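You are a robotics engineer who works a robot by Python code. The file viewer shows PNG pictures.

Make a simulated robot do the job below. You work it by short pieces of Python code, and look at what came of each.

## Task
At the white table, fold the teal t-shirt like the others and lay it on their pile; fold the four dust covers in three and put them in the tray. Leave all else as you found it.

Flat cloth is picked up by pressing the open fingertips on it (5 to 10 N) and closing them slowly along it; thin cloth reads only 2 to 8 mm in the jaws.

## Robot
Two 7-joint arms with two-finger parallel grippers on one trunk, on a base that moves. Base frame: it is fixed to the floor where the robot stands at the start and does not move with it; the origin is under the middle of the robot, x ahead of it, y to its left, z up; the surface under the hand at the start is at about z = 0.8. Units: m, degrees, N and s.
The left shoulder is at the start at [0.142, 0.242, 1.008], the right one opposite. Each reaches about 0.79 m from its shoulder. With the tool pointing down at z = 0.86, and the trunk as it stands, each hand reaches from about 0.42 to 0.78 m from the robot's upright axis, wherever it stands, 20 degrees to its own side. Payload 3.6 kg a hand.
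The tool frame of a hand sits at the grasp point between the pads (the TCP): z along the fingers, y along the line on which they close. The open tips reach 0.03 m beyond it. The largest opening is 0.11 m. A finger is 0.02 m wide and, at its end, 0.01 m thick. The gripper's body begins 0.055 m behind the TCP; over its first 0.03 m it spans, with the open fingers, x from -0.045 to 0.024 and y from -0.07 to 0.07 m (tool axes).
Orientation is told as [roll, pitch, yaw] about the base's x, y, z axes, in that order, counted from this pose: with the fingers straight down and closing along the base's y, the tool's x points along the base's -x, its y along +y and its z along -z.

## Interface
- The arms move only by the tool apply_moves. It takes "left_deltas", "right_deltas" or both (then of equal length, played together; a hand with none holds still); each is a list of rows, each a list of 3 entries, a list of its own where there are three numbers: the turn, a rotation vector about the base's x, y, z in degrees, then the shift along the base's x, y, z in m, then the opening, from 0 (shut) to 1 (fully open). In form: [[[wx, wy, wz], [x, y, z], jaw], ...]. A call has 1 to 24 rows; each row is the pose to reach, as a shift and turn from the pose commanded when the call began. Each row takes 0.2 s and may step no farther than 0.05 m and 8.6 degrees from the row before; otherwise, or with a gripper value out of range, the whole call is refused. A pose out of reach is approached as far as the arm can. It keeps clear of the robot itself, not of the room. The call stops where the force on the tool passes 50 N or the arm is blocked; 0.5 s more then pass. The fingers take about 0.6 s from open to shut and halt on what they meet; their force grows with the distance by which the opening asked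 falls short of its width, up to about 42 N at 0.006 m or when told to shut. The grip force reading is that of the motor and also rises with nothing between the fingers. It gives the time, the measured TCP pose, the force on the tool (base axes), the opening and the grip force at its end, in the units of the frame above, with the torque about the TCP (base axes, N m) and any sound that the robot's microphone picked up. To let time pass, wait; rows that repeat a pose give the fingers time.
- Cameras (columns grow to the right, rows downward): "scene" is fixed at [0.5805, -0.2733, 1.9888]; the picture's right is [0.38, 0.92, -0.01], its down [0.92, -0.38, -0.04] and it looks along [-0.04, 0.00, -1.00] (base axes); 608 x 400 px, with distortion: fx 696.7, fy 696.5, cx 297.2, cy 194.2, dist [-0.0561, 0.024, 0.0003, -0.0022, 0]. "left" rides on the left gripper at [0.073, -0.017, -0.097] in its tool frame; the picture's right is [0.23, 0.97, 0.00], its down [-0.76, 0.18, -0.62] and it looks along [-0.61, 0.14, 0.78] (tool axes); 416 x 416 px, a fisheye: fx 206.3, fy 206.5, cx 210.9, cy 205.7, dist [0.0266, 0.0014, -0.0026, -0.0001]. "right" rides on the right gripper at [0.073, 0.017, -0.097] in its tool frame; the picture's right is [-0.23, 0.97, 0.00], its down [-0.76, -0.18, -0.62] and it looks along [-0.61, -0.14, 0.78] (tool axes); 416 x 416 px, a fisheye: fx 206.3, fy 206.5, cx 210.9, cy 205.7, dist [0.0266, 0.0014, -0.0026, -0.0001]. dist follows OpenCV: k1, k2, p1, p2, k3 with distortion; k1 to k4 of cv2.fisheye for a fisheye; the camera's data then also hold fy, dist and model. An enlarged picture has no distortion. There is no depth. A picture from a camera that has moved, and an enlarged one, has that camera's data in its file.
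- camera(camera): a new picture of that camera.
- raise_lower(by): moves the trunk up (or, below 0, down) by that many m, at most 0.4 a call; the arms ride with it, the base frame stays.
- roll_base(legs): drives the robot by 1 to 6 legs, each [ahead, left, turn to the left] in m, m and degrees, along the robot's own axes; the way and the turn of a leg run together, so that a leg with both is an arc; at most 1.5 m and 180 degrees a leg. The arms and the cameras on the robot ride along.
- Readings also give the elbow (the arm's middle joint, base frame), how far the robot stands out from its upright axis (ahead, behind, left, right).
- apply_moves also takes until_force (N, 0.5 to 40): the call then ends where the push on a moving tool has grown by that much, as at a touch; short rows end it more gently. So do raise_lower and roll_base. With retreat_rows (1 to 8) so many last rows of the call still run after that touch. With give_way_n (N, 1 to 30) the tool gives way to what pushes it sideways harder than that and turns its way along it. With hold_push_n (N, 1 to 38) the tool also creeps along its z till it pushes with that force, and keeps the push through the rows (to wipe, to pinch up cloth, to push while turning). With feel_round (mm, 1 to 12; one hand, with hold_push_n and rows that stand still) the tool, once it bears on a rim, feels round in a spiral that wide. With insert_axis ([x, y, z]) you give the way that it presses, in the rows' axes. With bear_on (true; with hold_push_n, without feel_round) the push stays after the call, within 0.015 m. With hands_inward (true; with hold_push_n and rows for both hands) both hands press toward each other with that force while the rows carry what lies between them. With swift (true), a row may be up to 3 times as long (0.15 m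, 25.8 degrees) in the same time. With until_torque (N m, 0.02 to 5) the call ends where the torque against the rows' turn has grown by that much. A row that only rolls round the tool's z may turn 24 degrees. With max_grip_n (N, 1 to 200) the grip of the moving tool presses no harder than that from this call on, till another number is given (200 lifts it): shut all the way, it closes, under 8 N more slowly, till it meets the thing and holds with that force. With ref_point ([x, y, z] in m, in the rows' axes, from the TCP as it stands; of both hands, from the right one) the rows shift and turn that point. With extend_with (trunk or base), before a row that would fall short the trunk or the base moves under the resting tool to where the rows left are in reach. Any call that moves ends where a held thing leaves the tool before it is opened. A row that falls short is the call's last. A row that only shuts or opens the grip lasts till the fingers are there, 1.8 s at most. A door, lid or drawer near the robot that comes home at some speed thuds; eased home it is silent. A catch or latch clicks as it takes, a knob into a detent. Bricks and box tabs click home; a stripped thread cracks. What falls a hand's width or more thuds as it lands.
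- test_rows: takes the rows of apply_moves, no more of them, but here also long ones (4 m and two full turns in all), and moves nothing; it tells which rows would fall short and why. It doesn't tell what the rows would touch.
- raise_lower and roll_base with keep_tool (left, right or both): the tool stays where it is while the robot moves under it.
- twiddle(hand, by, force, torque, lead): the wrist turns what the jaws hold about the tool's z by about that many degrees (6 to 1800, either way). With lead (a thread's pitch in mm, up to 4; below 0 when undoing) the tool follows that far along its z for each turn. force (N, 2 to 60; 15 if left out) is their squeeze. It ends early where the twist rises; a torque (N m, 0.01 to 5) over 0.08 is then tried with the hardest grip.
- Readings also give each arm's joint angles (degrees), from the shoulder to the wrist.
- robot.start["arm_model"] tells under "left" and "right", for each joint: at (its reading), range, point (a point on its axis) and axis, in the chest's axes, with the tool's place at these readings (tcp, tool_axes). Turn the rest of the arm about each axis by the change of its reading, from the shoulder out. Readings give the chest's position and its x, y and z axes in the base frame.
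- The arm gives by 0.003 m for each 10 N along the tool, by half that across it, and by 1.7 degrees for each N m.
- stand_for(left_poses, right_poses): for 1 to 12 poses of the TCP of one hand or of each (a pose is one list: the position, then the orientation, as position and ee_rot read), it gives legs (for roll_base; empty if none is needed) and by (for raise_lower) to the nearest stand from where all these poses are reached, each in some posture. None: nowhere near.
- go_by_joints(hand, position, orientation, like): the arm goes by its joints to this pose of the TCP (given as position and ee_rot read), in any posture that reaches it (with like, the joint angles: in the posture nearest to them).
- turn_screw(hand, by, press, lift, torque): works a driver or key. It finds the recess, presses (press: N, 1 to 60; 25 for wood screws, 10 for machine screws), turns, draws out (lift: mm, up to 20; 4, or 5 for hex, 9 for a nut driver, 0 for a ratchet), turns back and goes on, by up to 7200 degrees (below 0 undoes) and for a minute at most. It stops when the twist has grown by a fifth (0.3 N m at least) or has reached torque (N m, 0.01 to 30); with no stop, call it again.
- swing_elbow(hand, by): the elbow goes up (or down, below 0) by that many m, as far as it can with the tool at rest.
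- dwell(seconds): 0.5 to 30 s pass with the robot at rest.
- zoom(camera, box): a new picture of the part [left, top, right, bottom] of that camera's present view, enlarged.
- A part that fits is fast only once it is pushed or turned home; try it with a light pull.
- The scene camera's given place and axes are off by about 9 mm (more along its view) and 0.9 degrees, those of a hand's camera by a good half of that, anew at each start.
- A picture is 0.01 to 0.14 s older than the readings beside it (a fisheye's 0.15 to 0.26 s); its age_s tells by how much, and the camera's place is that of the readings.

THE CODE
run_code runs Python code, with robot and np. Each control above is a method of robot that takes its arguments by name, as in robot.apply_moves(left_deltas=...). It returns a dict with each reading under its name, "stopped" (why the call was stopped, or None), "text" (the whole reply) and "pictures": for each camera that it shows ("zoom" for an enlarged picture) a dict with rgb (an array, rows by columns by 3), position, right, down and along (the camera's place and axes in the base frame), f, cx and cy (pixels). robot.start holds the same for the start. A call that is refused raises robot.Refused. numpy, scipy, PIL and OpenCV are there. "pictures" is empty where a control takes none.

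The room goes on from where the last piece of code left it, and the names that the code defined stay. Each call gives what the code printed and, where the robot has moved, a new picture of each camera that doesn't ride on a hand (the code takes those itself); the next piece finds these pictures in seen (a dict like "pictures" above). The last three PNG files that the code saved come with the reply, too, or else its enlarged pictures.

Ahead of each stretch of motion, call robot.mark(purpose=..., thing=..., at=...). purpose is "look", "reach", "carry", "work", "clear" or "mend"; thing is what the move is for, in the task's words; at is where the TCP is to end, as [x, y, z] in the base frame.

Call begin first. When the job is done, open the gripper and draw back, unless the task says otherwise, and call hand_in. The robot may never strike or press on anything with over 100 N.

Request:
begin()

```text
The code runs in /workdir/runs/start0.
time: 0.0
left_position: [0.3438, -0.0477, 1.0304]
left_ee_rot: [0.0, 0.4, -0.2]
left_wrist_force: [0.0, 0.0, 0.0]
left_wrist_torque: [0.0, 0.0, 0.0]
left_width: 0.11
left_finger_force: 0.0
left_joint angles: [141.9, 3.6, -76.4, 104.9, 164.2, -116.6, 145.6]
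left_elbow: [0.4038, 0.2329, 1.1791]
right_position: [0.3683, -0.4368, 0.9845]
right_ee_rot: [-0.2, -0.2, -0.3]
right_wrist_force: [0.0, 0.0, 0.0]
right_wrist_torque: [0.0, 0.0, 0.0]
right_width: 0.11
right_finger_force: 0.0
right_joint angles: [47.6, 126.1, -15.9, 122.3, 157.5, -103.8, 50.1]
right_elbow: [0.084, -0.4981, 1.178]
trunk travel left (down, up): [-0.128, 0.635]
robot x, y, heading: [0.0006, 0.0001, 0.2]
stands out: [0.48, 0.27, 0.3, 0.58]
chest position: [0.1235, -0.0002, 1.0142]
chest axes: [[0.9397, 0.0001, -0.3421], [0.0, 1.0, 0.0002], [0.3421, -0.0002, 0.9397]]
at 0 s; pictures: scene
```

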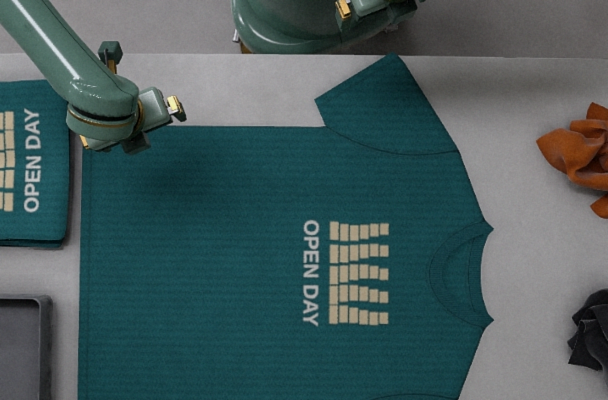

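```python
import cv2, json
from PIL import Image
print(robot.start.keys())
print({k:v for k,v in robot.start.items() if k not in('pictures',)})
def save(p,name,scale=1):
    im=Image.fromarray(p['rgb'] if isinstance(p,dict) else p)
    if scale!=1: im=im.resize((int(im.width*scale),int(im.height*scale)),Image.LANCZOS)
    im.save(name)
P={}
for c in ['scene','left','right']:
    r=robot.camera(camera=c)
    p=r['pictures'][c]; P[c]=p
    print(c,{k:v for k,v in p.items() if k!='rgb'})
    save(p,c+'.png',2)
```

```text
dict_keys(['stopped', 'text', 'time', 'left_position', 'left_ee_rot', 'left_wrist_force', 'left_wrist_torque', 'left_width', 'left_finger_force', 'left_joint angles', 'left_elbow', 'right_position', 'right_ee_rot', 'right_wrist_force', 'right_wrist_torque', 'right_width', 'right_finger_force', 'right_joint angles', 'right_elbow', 'trunk travel left (down, up)', 'robot x, y, heading', 'stands out', 'chest position', 'chest axes', 'pictures', 'arm_model'])
{'stopped': None, 'text': 'time: 0.0\nleft_position: [0.3438, -0.0477, 1.0304]\nleft_ee_rot: [0.0, 0.4, -0.2]\nleft_wrist_force: [0.0, 0.0, 0.0]\nleft_wrist_torque: [0.0, 0.0, 0.0]\nleft_width: 0.11\nleft_finger_force: 0.0\nleft_joint angles: [141.9, 3.6, -76.4, 104.9, 164.2, -116.6, 145.6]\nleft_elbow: [0.4038, 0.2329, 1.1791]\nright_position: [0.3683, -0.4368, 0.9845]\nright_ee_rot: [-0.2, -0.2, -0.3]\nright_wrist_force: [0.0, 0.0, 0.0]\nright_wrist_torque: [0.0, 0.0, 0.0]\nright_width: 0.11\nright_finger_force: 0.0\nright_joint angles: [47.6, 126.1, -15.9, 122.3, 157.5, -103.8, 50.1]\nright_elbow: [0.084, -0.4981, 1.178]\ntrunk travel left (down, up): [-0.128, 0.635]\nrobot x, y, heading: [0.0006, 0.0001, 0.2]\nstands out: [0.48, 0.27, 0.3, 0.58]\nchest position: [0.1235, -0.0002, 1.0142]\nchest axes: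 [[0.9397, 0.0001, -0.3421], [0.0, 1.0, 0.0002], [0.3421, -0.0002, 0.9397]]', 'time': 0.0, 'left_position': [0.3438, -0.0477, 1.0304], 'left_ee_rot': [0.0, 0.4, -0.2], 'left_wrist_force': [0.0, 0.0, 0.0], 'left_wrist_torque': [0.0, 0.0, 0.0], 'left_width': 0.11, 'left_finger_force': 0.0, 'left_joint angles': [141.9, 3.6, -76.4, 104.9, 164.2, -116.6, 145.6], 'left_elbow': [0.4038, 0.2329, 1.1791], 'right_position': [0.3683, -0.4368, 0.9845], 'right_ee_rot': [-0.2, -0.2, -0.3], 'right_wrist_force': [0.0, 0.0, 0.0], 'right_wrist_torque': [0.0, 0.0, 0.0], 'right_width': 0.11, 'right_finger_force': 0.0, 'right_joint angles': [47.6, 126.1, -15.9, 122.3, 157.5, -103.8, 50.1], 'right_elbow': [0.084, -0.4981, 1.178], 'trunk travel left (down, up)': [-0.128, 0.635], 'robot x, y, heading': [0.0006, 0.0001, 0.2], 'stands out': [0.48, 0.27, 0.3, 0.58], 'chest position': [0.1235, -0.0002, 1.0142], 'chest axes': [[0.9397, 0.0001, -0.3421], [0.0, 1.0, 0.0002], [0.3421, -0.0002, 0.9397]], 'arm_model': {'left': {'at': [141.89, 3.57, -76.44, 104.89, 164.16, -116.56, 145.57], 'range': [[-66.0, 170.0], [-23.0, 147.0], [-147.0, 147.0], [2.0, 144.0], [-164.0, 164.0], [-164.0, 164.0], [-172.0, 172.0]], 'point': [[0.0193, 0.1739, 0.0001], [0.0194, 0.2419, 0.0001], [0.077, 0.2478, 0.0736], [0.2071, 0.2331, 0.2508], [0.1956, 0.1397, 0.2729], [0.1368, -0.0471, 0.2698], [0.1553, -0.0471, 0.218]], 'axis': [[-0.0001, -1.0, 0.0002], [-0.7872, 0.0002, 0.6167], [-0.6155, -0.0624, -0.7857], [0.7743, -0.2341, -0.588], [0.3005, 0.9537, 0.016], [-0.6264, 0.7167, 0.3066], [-0.3364, 0.001, 0.9417]], 'slides': [False, False, False, False, False, False, False], 'tcp': [0.2007, -0.0473, 0.0909], 'tool_axes': [[-0.9417, 0.0041, -0.3364], [0.0042, 1.0, 0.0004], [0.3364, -0.001, -0.9417]]}, 'right': {'at': [47.59, 126.12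, -15.89, 122.28, 157.5, -103.85, 50.11], 'range': [[-66.0, 170.0], [-23.0, 147.0], [-147.0, 147.0], [2.0, 144.0], [-164.0, 164.0], [-164.0, 164.0], [-172.0, 172.0]], 'point': [[0.0193, -0.1735, 0.0001], [0.0193, -0.2415, 0.0002], [-0.0214, -0.3171, 0.0374], [-0.0929, -0.4982, 0.1405], [-0.0063, -0.4934, 0.1833], [0.1736, -0.4357, 0.2347], [0.1926, -0.4359, 0.1831]], 'axis': [[-0.0001, -1.0, 0.0002], [-0.6739, -0.0001, -0.7388], [-0.4355, -0.8077, 0.3974], [-0.3895, 0.5671, 0.7258], [0.9187, 0.2949, 0.2626], [0.7927, -0.561, -0.2386], [0.3462, -0.0035, -0.9382]], 'slides': [False, False, False, False, False, False, False], 'tcp': [0.2394, -0.4363, 0.0564], 'tool_axes': [[-0.9381, 0.006, -0.3462], [0.0068, 1.0, -0.0012], [0.3462, -0.0035, -0.9382]]}}}
scene {'position': array([ 0.5805, -0.2733,  1.9888]), 'right': array([ 0.3842,  0.9232, -0.0119]), 'down': array([ 0.9225, -0.3844, -0.0361]), 'along': array([-0.0379,  0.0029, -0.9993]), 'f': 696.7, 'cx': 297.2, 'cy': 194.2, 'fy': 696.5, 'dist': array([-0.0561,  0.024 ,  0.0003, -0.0022,  0.    ]), 'model': 'radial', 'age_s': 0.079}
left {'position': array([ 0.2719, -0.0652,  1.1278]), 'right': array([-0.2228,  0.9749,  0.0011]), 'down': array([0.7659, 0.1744, 0.6189]), 'along': array([ 0.6032,  0.1388, -0.7855]), 'f': 206.3, 'cx': 210.9, 'cy': 205.7, 'fy': 206.5, 'dist': array([ 0.0266,  0.0014, -0.0026, -0.0001]), 'model': 'fisheye', 'age_s': 0.224}
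right {'position': array([ 0.2945, -0.4183,  1.0808]), 'right': array([ 0.2335,  0.9724, -0.0015]), 'down': array([ 0.7574, -0.181 ,  0.6274]), 'along': array([ 0.6098, -0.1476, -0.7787]), 'f': 206.3, 'cx': 210.9, 'cy': 205.7, 'fy': 206.5, 'dist': array([ 0.0266,  0.0014, -0.0026, -0.0001]), 'model': 'fisheye', 'age_s': 0.168}
at 0 s; pictures: scene.png, left.png, right.png
```

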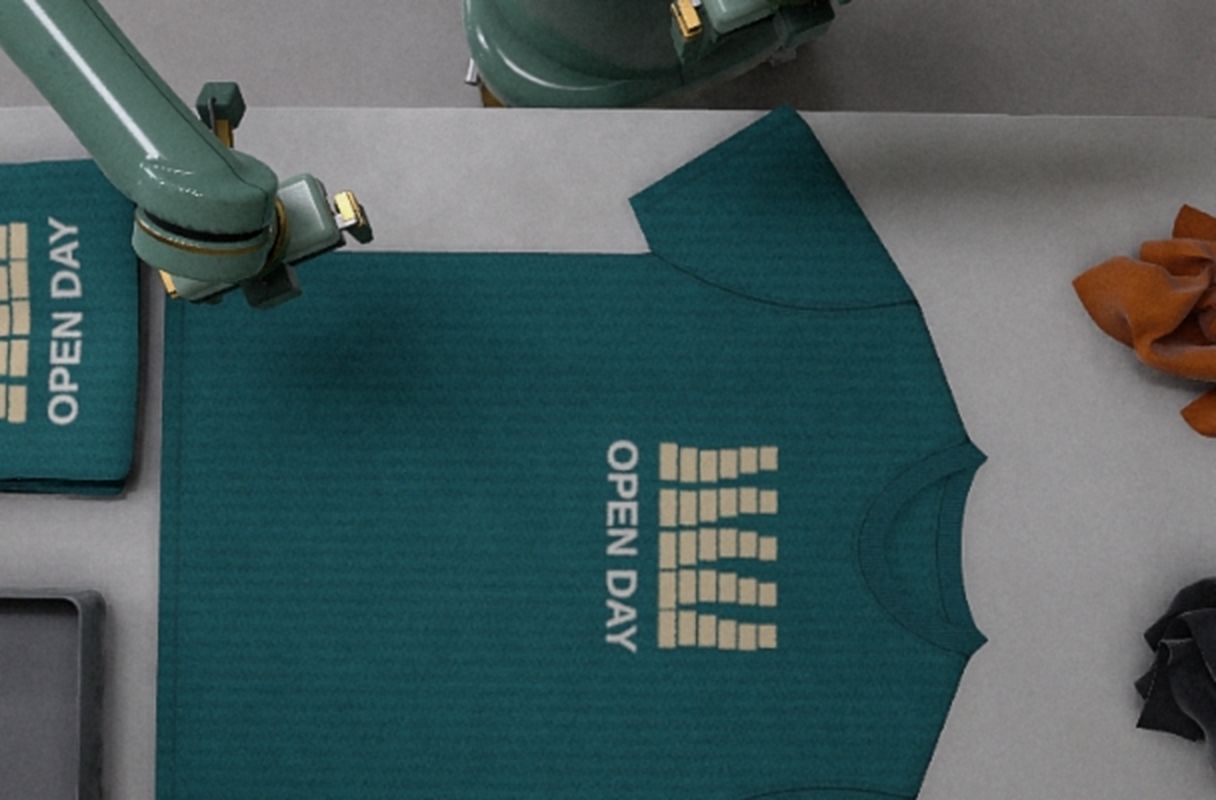

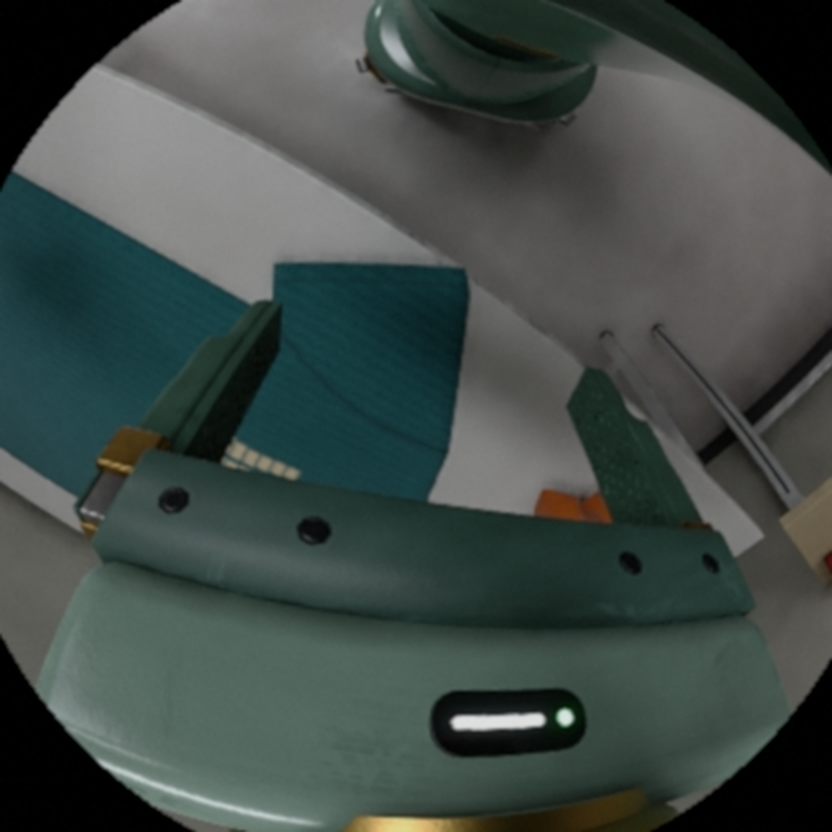

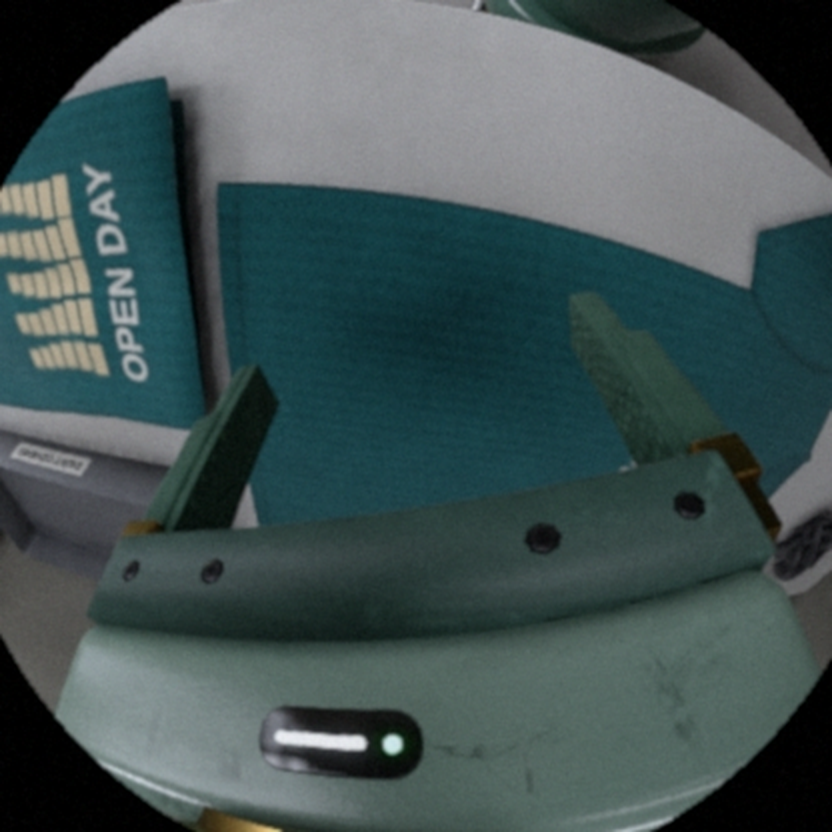

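```python
from scipy.spatial.transform import Rotation as Rot
def proj(p,X):
    X=np.asarray(X,float); sh=X.shape[:-1]; X=X.reshape(-1,3)-p['position']
    x=X@p['right']; y=X@p['down']; z=X@p['along']
    m=p.get('model'); fy=p.get('fy',p['f'])
    if m=='fisheye':
        r=np.hypot(x,y)+1e-12; th=np.arctan2(r,z); k=p['dist']
        td=th*(1+k[0]*th**2+k[1]*th**4+k[2]*th**6+k[3]*th**8)
        u=p['f']*td*x/r+p['cx']; v=fy*td*y/r+p['cy']
        bad=th>1.35; u[bad]=-1e4; v[bad]=-1e4
    else:
        a=x/z;b=y/z
        if m=='radial':
            k1,k2,p1,p2,k3=p['dist']; r2=a*a+b*b; c=1+k1*r2+k2*r2**2+k3*r2**3
            a,b=a*c+2*p1*a*b+p2*(r2+2*a*a), b*c+p1*(r2+2*b*b)+2*p2*a*b
        u=p['f']*a+p['cx']; v=fy*b+p['cy']; u[z<=0]=-1e4
    return np.stack([u,v],-1).reshape(sh+(2,))
def ray(p,uv):
    uv=np.asarray(uv,float).reshape(-1,1,2); K=np.array([[p['f'],0,p['cx']],[0,p.get('fy',p['f']),p['cy']],[0,0,1]])
    m=p.get('model')
    if m=='fisheye':
        a=(uv[:,0,0]-p['cx'])/p['f']; b=(uv[:,0,1]-p['cy'])/K[1,1]; td=np.hypot(a,b)+1e-12; th=td.copy(); k=p['dist']
        for _ in range(30): th=td/(1+k[0]*th**2+k[1]*th**4+k[2]*th**6+k[3]*th**8)
        d=np.stack([np.sin(th)*a/td,np.sin(th)*b/td,np.cos(th)],-1)
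    else:
        n=cv2.undistortPoints(uv,K,p['dist'] if m=='radial' else None)[:,0]
        d=np.c_[n,np.ones(len(n))]
    d=d[:,:1]*p['right']+d[:,1:2]*p['down']+d[:,2:]*p['along']
    return d/np.linalg.norm(d,axis=1,keepdims=True)
def unp(p,uv,z=0.8):
    d=ray(p,uv); t=(z-p['position'][2])/d[:,2]; return p['position']+t[:,None]*d
e=unp(P['scene'],[[10,53.5],[300,54.5],[600,58.5]])
print(e, np.degrees(np.arctan2(*(e[2]-e[0])[[1,0]])))
s=unp(P['scene'],[[175,126],[324,127],[79,399],[82,150]]); print(s)
def persp(p,look,up=(0,0,1),fov=90,n=800):
    a=np.array(look,float); a/=np.linalg.norm(a); r=np.cross(a,up); r/=np.linalg.norm(r); d=np.cross(a,r)
    f=n/2/np.tan(np.radians(fov/2)); U,V=np.meshgrid(np.arange(n)-n/2,np.arange(n)-n/2)
    X=p['position']+a*f+U[...,None]*r+V[...,None]*d
    uv=proj(p,X).astype(np.float32)
    return cv2.remap(p['rgb'],uv[...,0],uv[...,1],cv2.INTER_CUBIC)
r=robot.zoom(camera='scene',box=[0,60,150,400]); save(r['pictures']['zoom'],'z1.png')
print({k:v for k,v in r['pictures']['zoom'].items() if k!='rgb'}, r['pictures']['zoom']['rgb'].shape)
r=robot.zoom(camera='right',box=[0,20,150,300]); save(r['pictures']['zoom'],'z2.png')
r=robot.zoom(camera='scene',box=[458,60,608,400]); save(r['pictures']['zoom'],'z3.png')
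```

```text
[[ 0.11591777 -0.63749508  0.8       ]
 [ 0.31472411 -0.17265677  0.8       ]
 [ 0.52007739  0.30623581  0.8       ]] 66.8166175449676
[[ 0.3462095  -0.41864706  0.8       ]
 [ 0.44663958 -0.18310927  0.8       ]
 [ 0.71561332 -0.74840308  0.8       ]
 [ 0.32225432 -0.58292933  0.8       ]]
{'position': array([ 0.5805, -0.2733,  1.9888]), 'right': array([ 0.3842,  0.9232, -0.0119]), 'down': array([ 0.9225, -0.3844, -0.0361]), 'along': array([-0.0379,  0.0029, -0.9993]), 'f': 804.1, 'cx': 372.9, 'cy': 156.4, 'age_s': 0.079} (397, 608, 3)
at 0 s; pictures: z1.png, z2.png, z3.png
```

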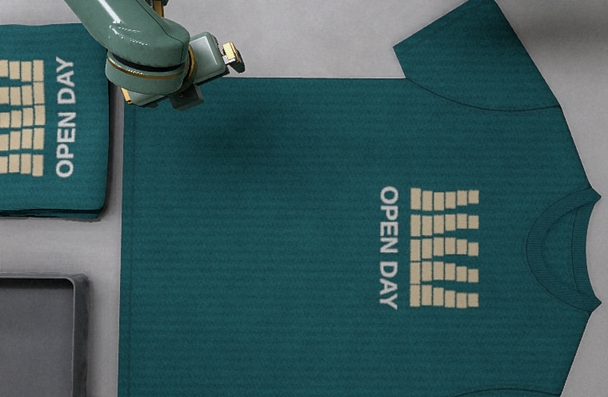

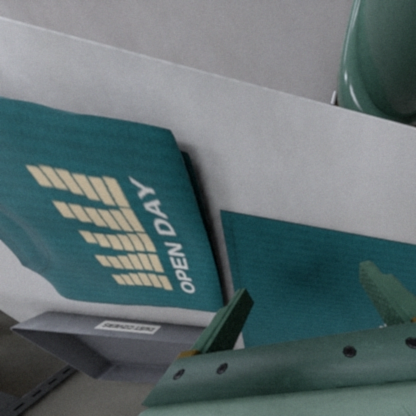

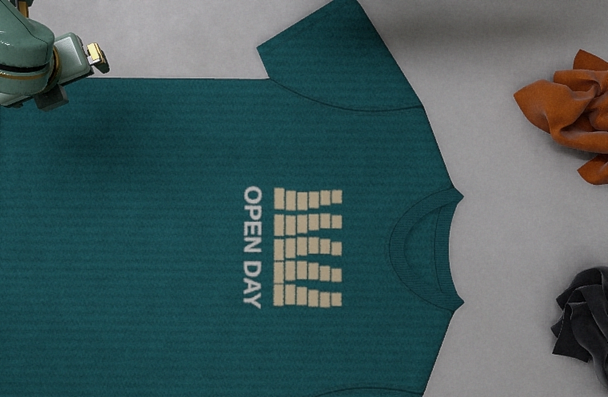

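```python
def zoom(c,box,name=None,scale=1):
    r=robot.zoom(camera=c,box=[int(b) for b in box]); p=r['pictures']['zoom']
    if name: save(p,name,scale)
    return p
def tile(ps,name,cols=3,scale=1):
    ims=[p['rgb'] if isinstance(p,dict) else p for p in ps]
    h=max(i.shape[0] for i in ims); w=max(i.shape[1] for i in ims); rows=(len(ims)+cols-1)//cols
    T=np.zeros((rows*h,cols*w,3),np.uint8)
    for k,i in enumerate(ims): T[(k//cols)*h:(k//cols)*h+i.shape[0],(k%cols)*w:(k%cols)*w+i.shape[1]]=i
    save(T,name,scale)
zs=[zoom('right',b) for b in ([0,100,100,200],[0,180,100,280],[0,210,50,260],[30,20,130,120],[330,200,416,300],[60,30,110,80])]
tile(zs,'a.png')
zs=[zoom('left',b) for b in ([250,180,350,280],[316,190,416,290],[0,180,100,280],[316,100,416,200],[280,130,416,330],[0,20,150,170])]
tile(zs,'b.png')
zs=[zoom('scene',b) for b in ([0,70,110,142],[0,190,110,262],[0,280,180,400],[500,90,608,230],[500,280,608,400],[420,210,520,330])]
tile(zs,'c.png',2)
```

```text
at 0 s; pictures: a.png, b.png, c.png
```

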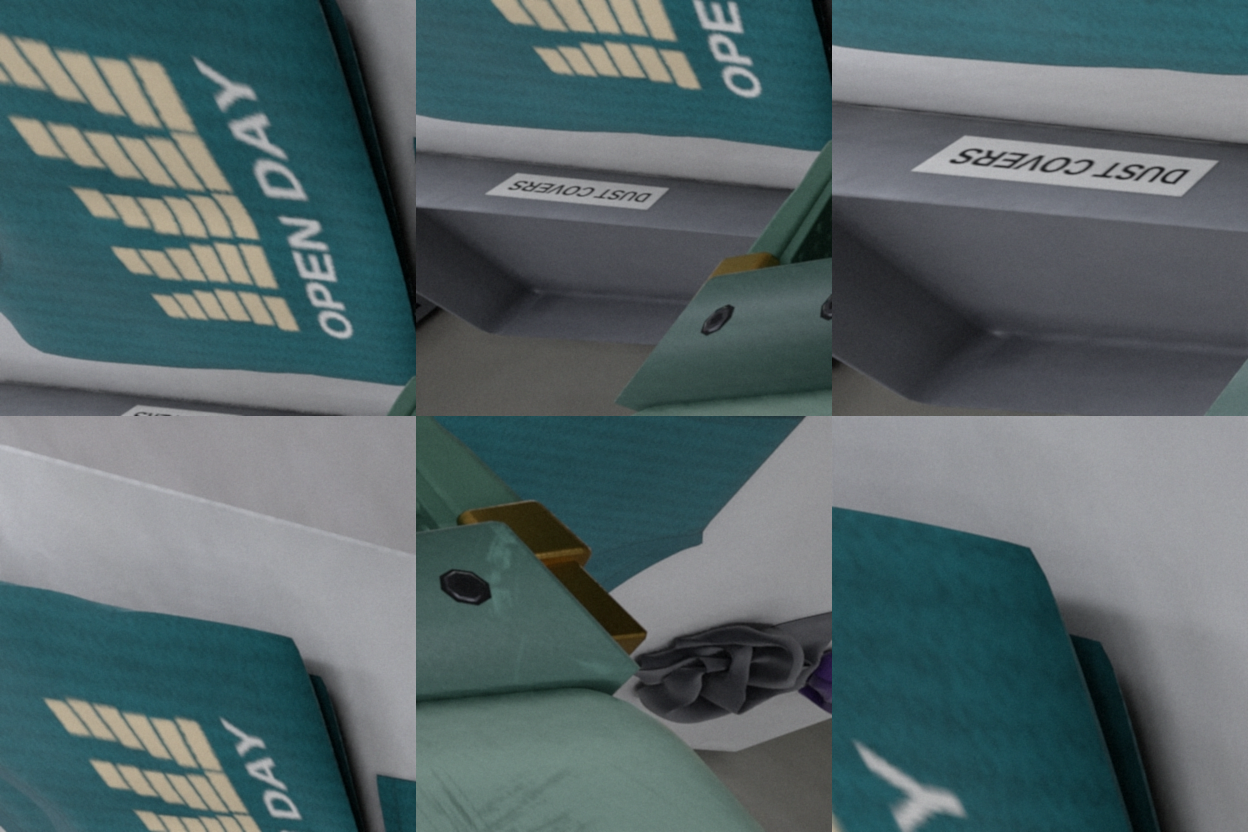

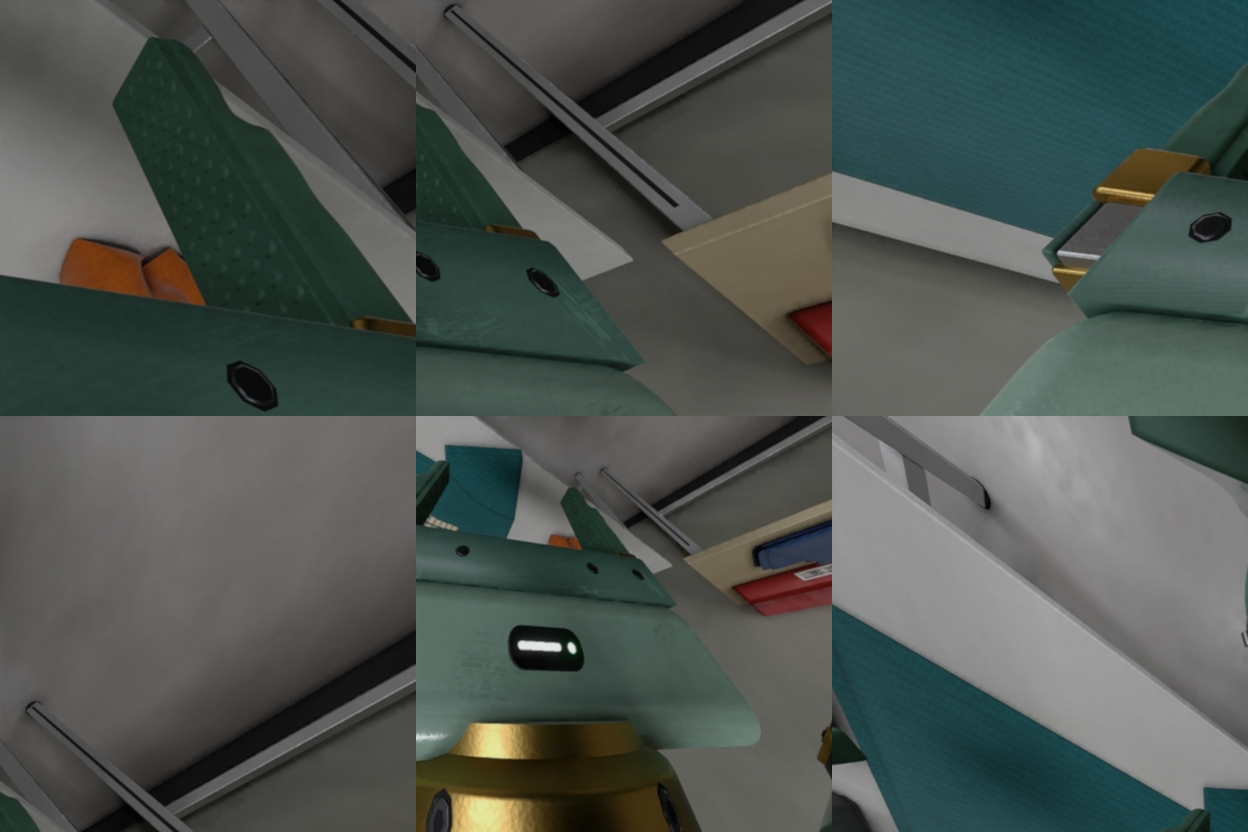

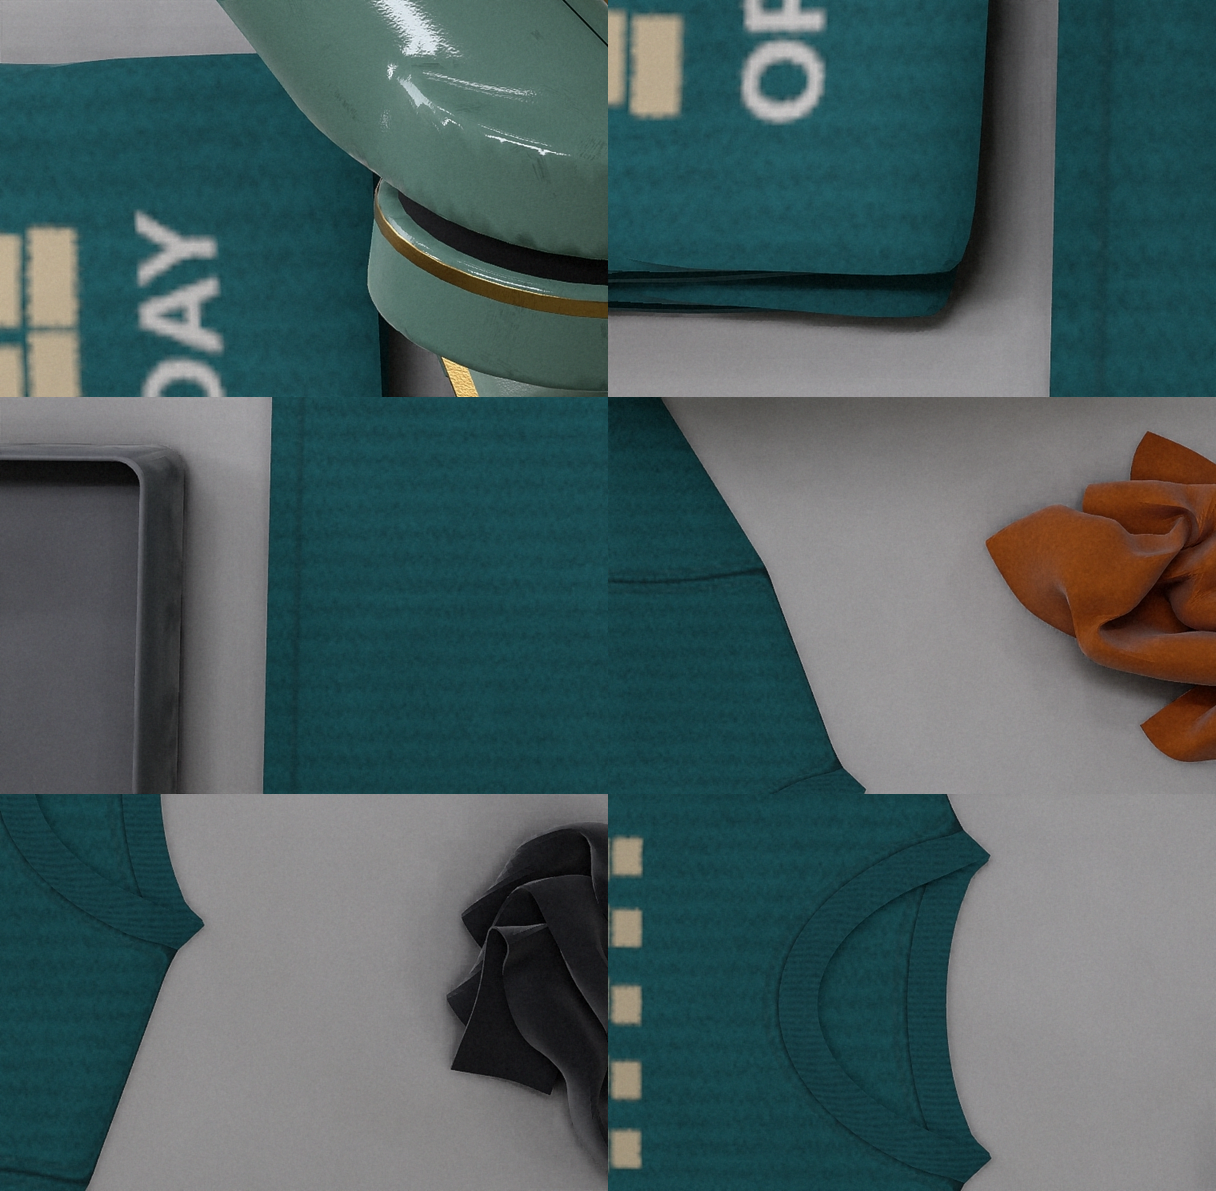

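```python
TH=np.radians(-23.1)
RT=np.array([[np.cos(TH),-np.sin(TH),0],[np.sin(TH),np.cos(TH),0],[0,0,1]])
def T2B(q): return np.asarray(q,float)@RT.T
def B2T(q): return np.asarray(q,float)@RT
def ortho(p,xr=(0.25,1.25),yr=(-1.1,1.1),z=0.8,res=0.002):
    xs=np.arange(xr[0],xr[1],res); ys=np.arange(yr[0],yr[1],res)
    Y,X=np.meshgrid(ys,xs); Q=T2B(np.stack([X,Y,np.full_like(X,z)],-1))
    uv=proj(p,Q).astype(np.float32)
    if p.get('model')=='radial':
        d=Q-p['position']; a=np.hypot(d@p['right'],d@p['down'])/(d@p['along']); uv[a>0.7]=-1e4
    im=cv2.remap(p['rgb'],uv[...,0],uv[...,1],cv2.INTER_CUBIC)
    return im
def grid(im,xr,yr,res,step=0.1,col=(255,255,0)):
    im=im.copy(); ov=im.copy()
    for x in np.arange(np.ceil(xr[0]/step-1e-6)*step,xr[1],step):
        r=int(round((x-xr[0])/res)); cv2.line(ov,(0,r),(im.shape[1],r),col,1)
    for y in np.arange(np.ceil(yr[0]/step-1e-6)*step,yr[1],step):
        c=int(round((y-yr[0])/res)); cv2.line(ov,(c,0),(c,im.shape[0]),col,1)
    im=cv2.addWeighted(im,0.75,ov,0.25,0)
    for x in np.arange(np.ceil(xr[0]/step-1e-6)*step,xr[1],step):
        r=int(round((x-xr[0])/res)); cv2.putText(im,'%.2f'%x,(1,r-2),0,0.38,col,1,cv2.LINE_AA)
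    for y in np.arange(np.ceil(yr[0]/step-1e-6)*step,yr[1],step):
        c=int(round((y-yr[0])/res)); cv2.putText(im,'%.2f'%y,(c+2,10),0,0.38,col,1,cv2.LINE_AA)
    return im
def omap(ps,name=None,xr=(0.25,1.25),yr=(-1.1,1.1),z=0.8,res=0.002,step=0.1,gain=1.0):
    if isinstance(ps,dict): ps=[ps]
    out=None
    for p in ps:
        im=ortho(p,xr,yr,z,res)
        if out is None: out=im
        else:
            m=cv2.erode((im.sum(-1)>0).astype(np.uint8),np.ones((5,5)))>0; out[m]=im[m]
    if gain!=1: out=np.clip(255*(out/255.)**(1/gain),0,255).astype(np.uint8)
    if step: out=grid(out,xr,yr,res,step)
    if name: save(out,name)
    return out
z1=zoom('right',[0,0,200,300]); z2=zoom('right',[216,100,416,330]); z3=zoom('left',[216,100,416,330]); z4=zoom('left',[0,50,200,300])
tile([z1,z2,z3,z4],'a.png',2,1.5)
A=omap([P['right'],z1,z2,P['scene']],'b.png',yr=(-1.3,1.3),res=0.002)
B=omap([P['left'],z3,z4],'c.png',yr=(-1.3,1.3),res=0.002)
```

```text
at 0 s; pictures: a.png, b.png, c.png
```

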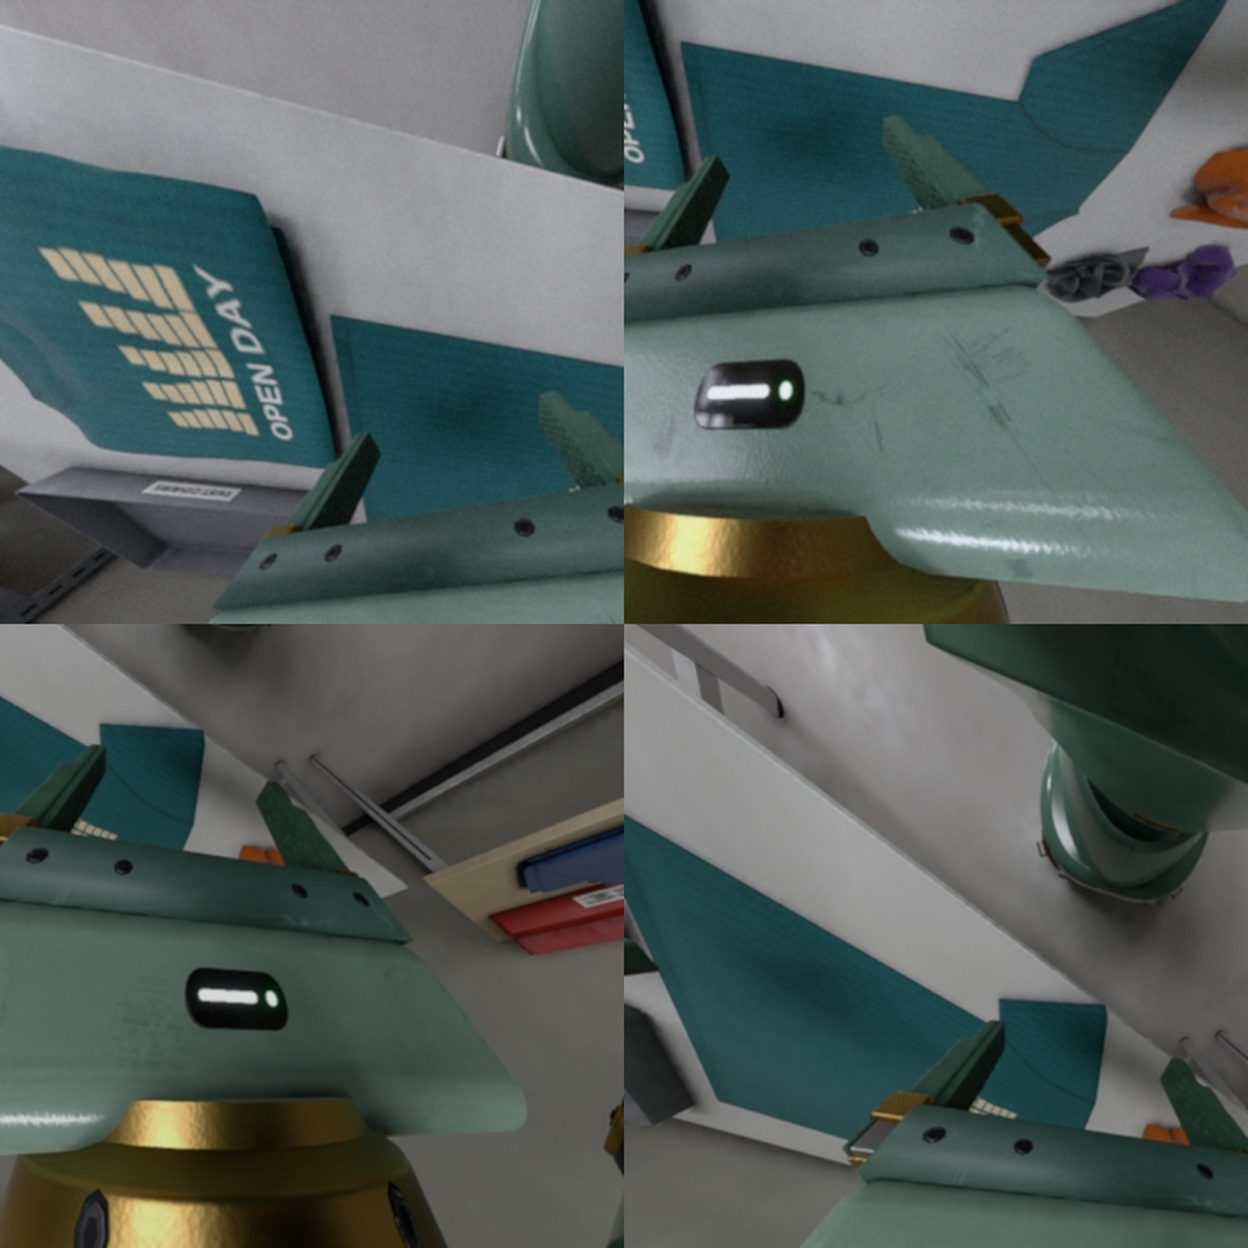

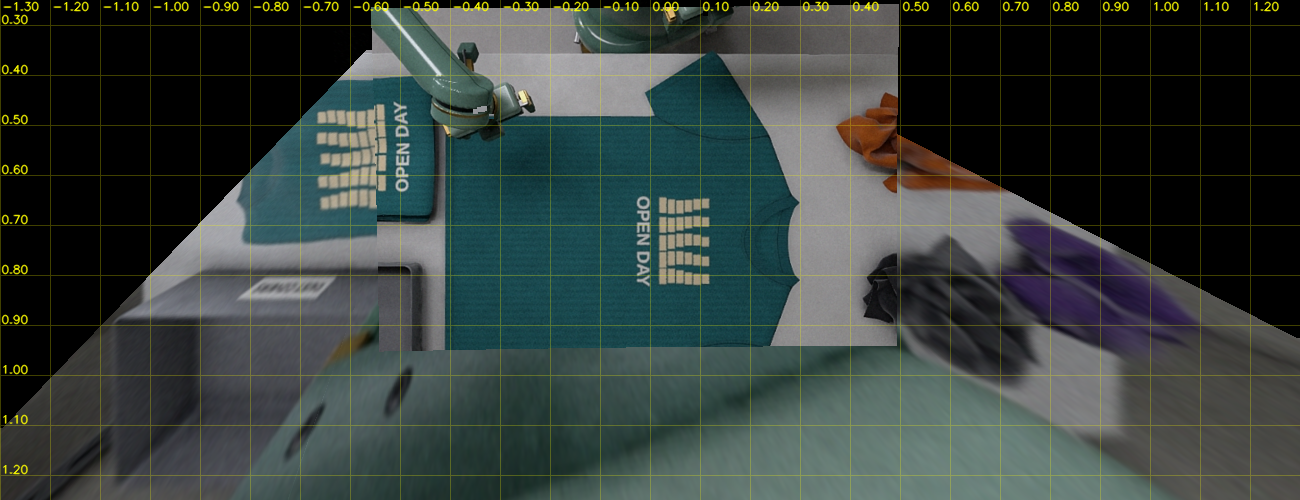

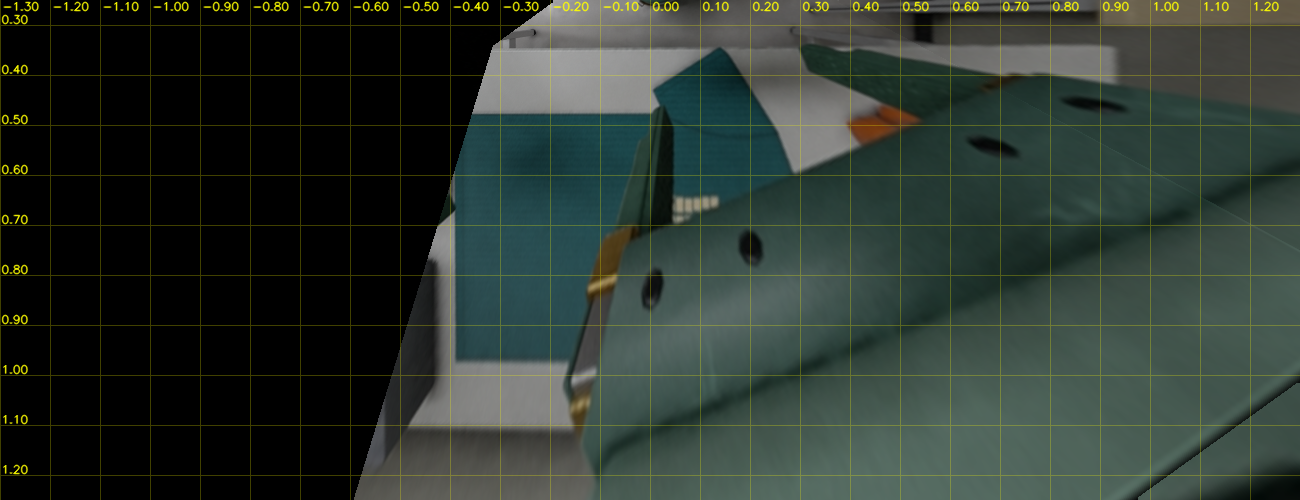

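```python
zs=[]
for c,b in (('right',[216,0,416,120]),('right',[150,0,416,60]),('left',[140,0,340,100]),('left',[200,0,416,60]),('right',[0,0,200,60]),('left',[0,0,416,100])):
    try: zs.append(zoom(c,b)); print(zs[-1]['f'])
    except Exception as ex: print(ex)
tile(zs,'a.png',3)
for X in (0.6,0.7,0.8,0.87,0.95):
    for pit in (0,-30):
        l=list(T2B([X,0.26,0.83]))+[0,pit,-23.1]; r_=list(T2B([X,-0.40,0.83]))+[0,pit,-23.1]
        try: print(X,pit,robot.stand_for(left_poses=[l],right_poses=[r_])['text'])
        except Exception as ex: print(ex)
```

```text
196.3
160.0
155.0
187.1
199.9
97.0
0.6 0 legs: [[0.075, -0.075, 0.0]]
by: 0.0
0.6 -30 legs: []
by: 0.0
0.7 0 legs: [[0.15, -0.075, 0.0], [0.0, 0.0, -15.0]]
by: 0.1
0.7 -30 legs: [[0.075, -0.075, 0.0]]
by: 0.0
0.8 0 legs: [[0.15, -0.225, 0.0], [0.0, 0.0, -30.0]]
by: 0.1
0.8 -30 legs: [[0.15, -0.15, 0.0], [0.0, 0.0, -15.0]]
by: 0.1
0.87 0 legs: None
by: None
0.87 -30 legs: [[0.15, -0.225, 0.0], [0.0, 0.0, -30.0]]
by: 0.1
0.95 0 legs: None
by: None
0.95 -30 legs: [[0.15, -0.225, 0.0], [0.0, 0.0, -30.0]]
by: 0.1
at 0 s; pictures: scene, a.png
```

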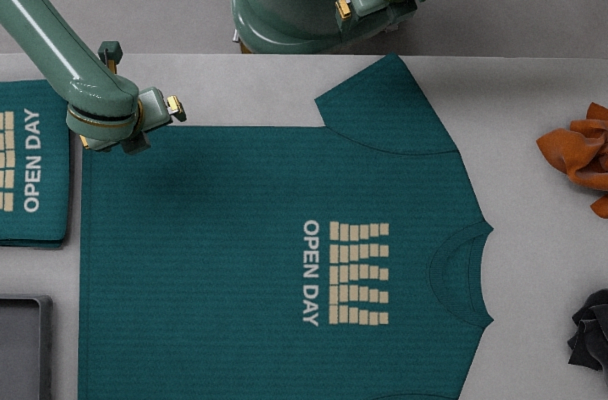

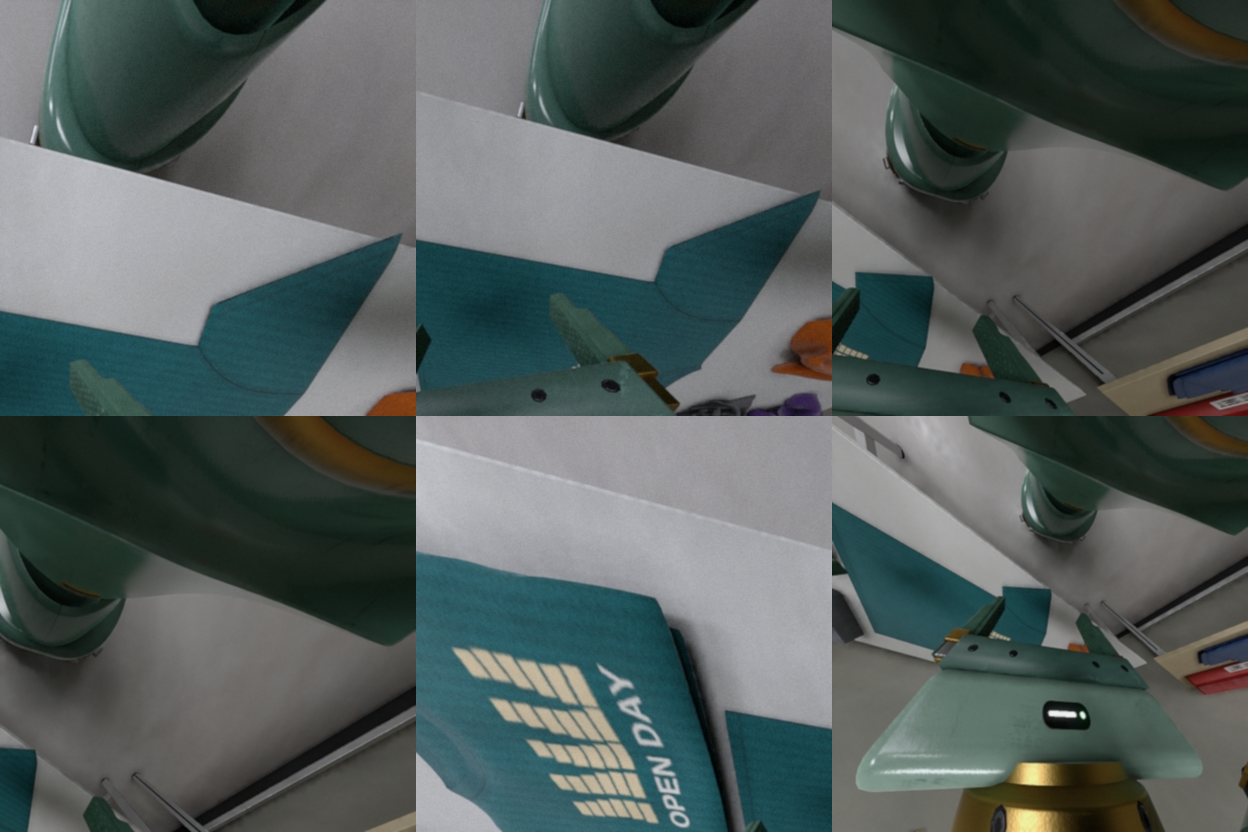

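```python
def st(l=None,r=None):
    kw={}
    if l: kw['left_poses']=[list(T2B(p[:3]))+[p[3],p[4],p[5]-23.1] for p in l]
    if r: kw['right_poses']=[list(T2B(p[:3]))+[p[3],p[4],p[5]-23.1] for p in r]
    s=robot.stand_for(**kw)
    if s['legs'] is None: return None
    x=np.zeros(3); h=0
    for a,b,c in s['legs']:
        x+=Rot.from_euler('z',h,degrees=True).apply([a,b,0]); h+=c
    return np.round(B2T(x)[:2],3).tolist(),round(h+23.1,1),s['by']
for X in (0.8,0.85,0.9,0.95,1.0,1.05,1.1):
    print(X,st(l=[[X,0.2,0.83,0,0,0]]),st(r=[[X,-0.3,0.83,0,0,0]]))
for Y in (0.8,1.0,1.2,1.5): print(Y,st(r=[[0.5,-Y,0.83,0,0,0]]),st(r=[[-0.2,-Y,0.83,0,0,0]]))
for X in (0.8,0.83,0.857):
  for yl,yr_ in ((0,0),(-90,90),(90,-90)):
    print(X,yl,st(l=[[X,0.25,0.83,0,0,yl]],r=[[X,-0.395,0.83,0,0,yr_]]))
print(robot.test_rows(left_deltas=[[[0,0,0],[0.38,0.3,-0.2],1]])['text'])
print(robot.test_rows(left_deltas=[[[0,0,0],[0.43,0.3,-0.2],1]])['text'])
print(robot.test_rows(left_deltas=[[[0,0,0],[0.0,0.3,-0.2],1]])['text'])
```

```text
0.8 ([0.069, 0.029], -36.9, 0.0) ([0.098, -0.04], 23.1, 0.0)
0.85 ([0.109, 0.128], -36.9, 0.0) ([0.197, -0.079], 23.1, 0.1)
0.9 ([0.207, 0.088], -36.9, 0.1) ([0.226, -0.148], 38.1, 0.1)
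0.95 ([0.217, 0.256], -66.9, 0.1) ([0.226, -0.148], 53.1, 0.1)
1.0 ([0.236, 0.019], -66.9, 0.1) ([0.226, -0.148], 53.1, 0.1)
1.05 None ([0.256, -0.217], 83.1, 0.1)
1.1 None None
0.8 ([0.088, -0.207], 23.1, 0.0) ([-0.247, -0.187], 23.1, 0.0)
1.0 ([0.108, -0.443], 23.1, 0.0) ([-0.227, -0.423], 23.1, 0.0)
1.2 ([0.097, -0.611], 23.1, 0.0) ([-0.237, -0.59], 23.1, 0.0)
1.5 ([0.077, -0.946], 23.1, 0.0) ([-0.287, -0.856], 23.1, 0.1)
0.8 0 ([0.226, -0.148], -6.9, 0.1)
0.8 -90 ([0.226, -0.148], -6.9, 0.1)
0.8 90 ([0.226, -0.148], -6.9, 0.1)
0.83 0 ([0.226, -0.148], 8.1, 0.1)
0.83 -90 ([0.226, -0.148], 8.1, 0.1)
0.83 90 ([0.226, -0.148], 8.1, 0.1)
0.857 0 ([0.226, -0.148], -6.9, 0.1)
0.857 -90 ([0.226, -0.148], -6.9, 0.1)
0.857 90 ([0.226, -0.148], -6.9, 0.1)
every row is in reach
left hand would fall short: row 1 (row 1: the arm is stretched; short by 0.039 m and 0.0 degrees; the last pose is in reach with the trunk moved by -0.1 m; with extend_with the robot looks for a place from which the rows are in reach)
left hand would fall short: row 1 (row 1: joint 4 at its end (1 is at the shoulder); short by 0.132 m and 0.0 degrees; the last pose is in reach with the trunk moved by 0.1 m; with extend_with the robot looks for a place from which the rows are in reach)
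at 0 s; pictures: scene
```

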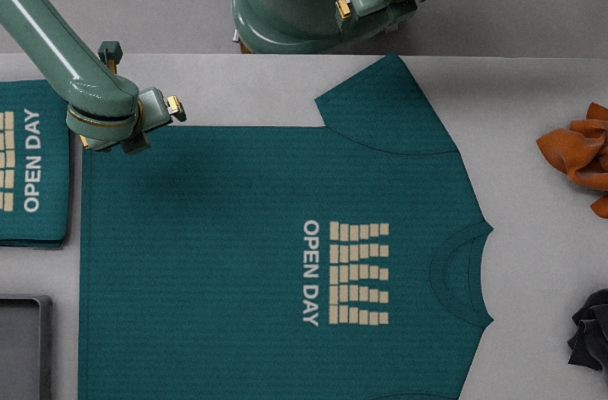

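```python
AM=robot.start['arm_model']
R0=np.diag([-1.,1,-1])
def rpy2R(e): return Rot.from_euler('xyz',e,degrees=True).as_matrix()@R0
def R2rpy(R): return Rot.from_matrix(R@R0.T).as_euler('xyz',degrees=True)
def rodr(a,t):
    K=np.array([[0,-a[2],a[1]],[a[2],0,-a[0]],[-a[1],a[0],0]]); return np.eye(3)+np.sin(t)*K+(1-np.cos(t))*K@K
def fk(h,q):
    m=AM[h]; R=np.eye(3); t=np.zeros(3); pts=[];axs=[]
    for i in range(7):
        a=np.array(m['axis'][i]); a/=np.linalg.norm(a); p=np.array(m['point'][i])
        pts.append(R@p+t); axs.append(R@a)
        Ri=rodr(a,np.radians(q[i]-m['at'][i])); t=t+R@(p-Ri@p); R=R@Ri
    return R@np.array(m['tcp'])+t, R@np.array(m['tool_axes']).T, np.array(pts),np.array(axs)
def ik(h,p,R,q0,it=80):
    q=np.array(q0,float); lim=np.array(AM[h]['range'])
    for _ in range(it):
        x,Rr,pts,axs=fk(h,q); e=np.r_[p-x,0.3*Rot.from_matrix(R@Rr.T).as_rotvec()]
        if np.linalg.norm(e)<3e-4: break
        J=np.r_[np.cross(axs,x-pts).T,0.3*axs.T]
        for _2 in range(2):
            dq=J.T@np.linalg.solve(J@J.T+1e-3*np.eye(6),e)
            blk=((q<=lim[:,0])&(dq<0))|((q>=lim[:,1])&(dq>0))
            if not blk.any(): break
            J=J.copy(); J[:,blk]=0
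        dq=np.degrees(dq); dq*=min(1,15/np.abs(dq).max()); q=np.clip(q+dq,lim[:,0],lim[:,1])
    return q,np.linalg.norm(e)
S=robot.start
Cp=np.array(S['chest position']); Ca=np.array(S['chest axes']).T
for h in('left','right'):
    x,R,pts,_=fk(h,S[h+'_joint angles']); print(Cp+Ca@x,R2rpy(Ca@R),Cp+Ca@pts[3])
def tr(h,p,e):
    d=np.array(p)-np.array(S[h+'_position']); w=Rot.from_matrix(rpy2R(e)@rpy2R(S[h+'_ee_rot']).T).as_rotvec(degrees=True)
    return [list(w),list(d),1]
for h,sg in(('left',1),('right',-1)):
    for yaw in (-150,-120,-90,-45,0,45,90,120,150):
        p=np.array([0.62,sg*0.33,0.83]); 
        q,e=ik(h,Ca.T@(p-Cp),Ca.T@rpy2R([0,0,yaw]),S[h+'_joint angles'])
        print(h,yaw,np.round(q),round(e,4),robot.test_rows(**{h+'_deltas':[tr(h,p,[0,0,yaw])]})['text'][:150])
```

```text
[ 0.34314612 -0.04733748  1.03121663] [-0.0610802   0.34062407 -0.23133567] [0.4038738  0.23303928 1.17913931]
[ 0.36781013 -0.43628085  0.98509268] [-0.13503453 -0.26993226 -0.33672637] [ 0.08427938 -0.49850217  1.17781574]
left -150 [  79.   38.  -35.   84.  133. -164.  -50.] 0.0 every row is in reach
left -120 [  79.   38.  -35.   84.  133. -164.  -20.] 0.0 every row is in reach
left -90 [  79.   38.  -35.   84.  133. -164.   10.] 0.0001 every row is in reach
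left -45 [  83.   42.  -43.   84.  127. -151.   46.] 0.0001 every row is in reach
left 0 [  95.   48.  -64.   84.  125. -130.   79.] 0.0003 every row is in reach
left 45 [ 106.   50.  -82.   84.  126. -116.  117.] 0.0001 every row is in reach
left 90 [ 117.   50.  -98.   84.  128. -106.  157.] 0.0001 every row is in reach
left 120 [ 139.   42. -135.   84.  139.  -83.  172.] 0.0002 every row is in reach
left 150 [ 138.   36. -147.   68.  158.  -76.  172.] 0.0713 left hand would fall short: row 1 (row 1: joint 3, 7 at its end (1 is at the shoulder); short by 0.131 m and 39.0 degrees; another posture of the arm 
right -150 [-29. 147.  16.  84. 161. -62. 172.] 0.0419 right hand would fall short: row 1 (row 1: joint 2, 7 at its end (1 is at the shoulder); short by 0.03 m and 14.0 degrees; another posture of the arm 
right -120 [-33. 147.  26.  84. 151. -70. 160.] 0.0003 every row is in reach
right -90 [-33. 147.  26.  84. 151. -70. 130.] 0.0001 every row is in reach
right -45 [-33. 147.  26.  84. 151. -70.  85.] 0.0001 every row is in reach
right 0 [-36. 143.  34.  84. 145. -75.  45.] 0.0 every row is in reach
right 45 [-39. 139.  41.  84. 141. -80.   5.] 0.0001 every row is in reach
right 90 [-42. 137.  47.  84. 138. -84. -37.] 0.0 every row is in reach
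right 120 [-44. 136.  51.  84. 136. -87. -65.] 0.0001 every row is in reach
right 150 [-46. 135.  54.  84. 135. -89. -94.] 0.0001 every row is in reach
at 0 s; pictures: scene
```

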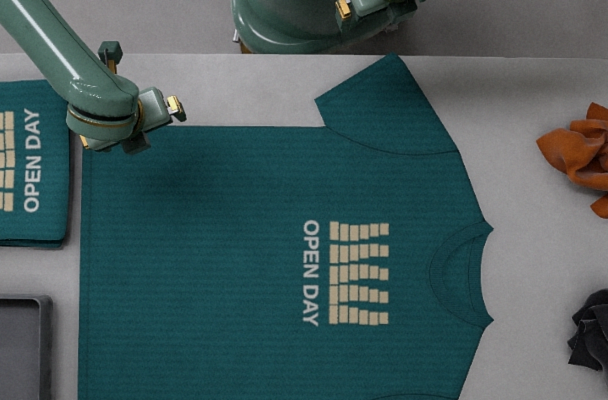

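```python
CAL={}
def fixcam(p,c):
    # apply estimated mount correction (rotvec, shift in camera axes of the mount)
    return p
def scene_hi(xr,yr,z=0.8,res=0.001,name=None,step=0.05,gain=1.0):
    p0=robot.camera(camera='scene')['pictures']['scene']
    c=proj(p0,T2B([[xr[0],yr[0],z],[xr[0],yr[1],z],[xr[1],yr[0],z],[xr[1],yr[1],z]]))
    l,t=np.maximum(c.min(0),0); r,b=np.minimum(c.max(0),[608,400])
    k=min(6,0.0017/res); w,h=608/k*0.92,400/k*0.92
    nx=max(1,int(np.ceil((r-l)/w))); ny=max(1,int(np.ceil((b-t)/h))); ps=[]
    for i in range(nx):
        for j in range(ny):
            ps.append(zoom('scene',[max(0,l+(r-l)*i/nx-4),max(0,t+(b-t)*j/ny-4),min(608,l+(r-l)*(i+1)/nx+4),min(400,t+(b-t)*(j+1)/ny+4)]))
    return omap([p0]+ps,name,xr,yr,z,res,step,gain)
_=scene_hi((0.33,0.97),(-0.58,0.52),res=0.0008,name='a.png',gain=1.3)
zr=zoom('right',[0,20,160,260])
_=omap([P['right'],zr],'b.png',(0.33,0.85),(-0.85,0.1),z=0.8,res=0.001,step=0.05,gain=1.3)
_=omap([P['right'],zr],'c.png',(0.33,0.85),(-0.85,-0.3),z=0.835,res=0.0007,step=0.05,gain=1.3)
```

```text
at 0 s; pictures: a.png, b.png, c.png
```

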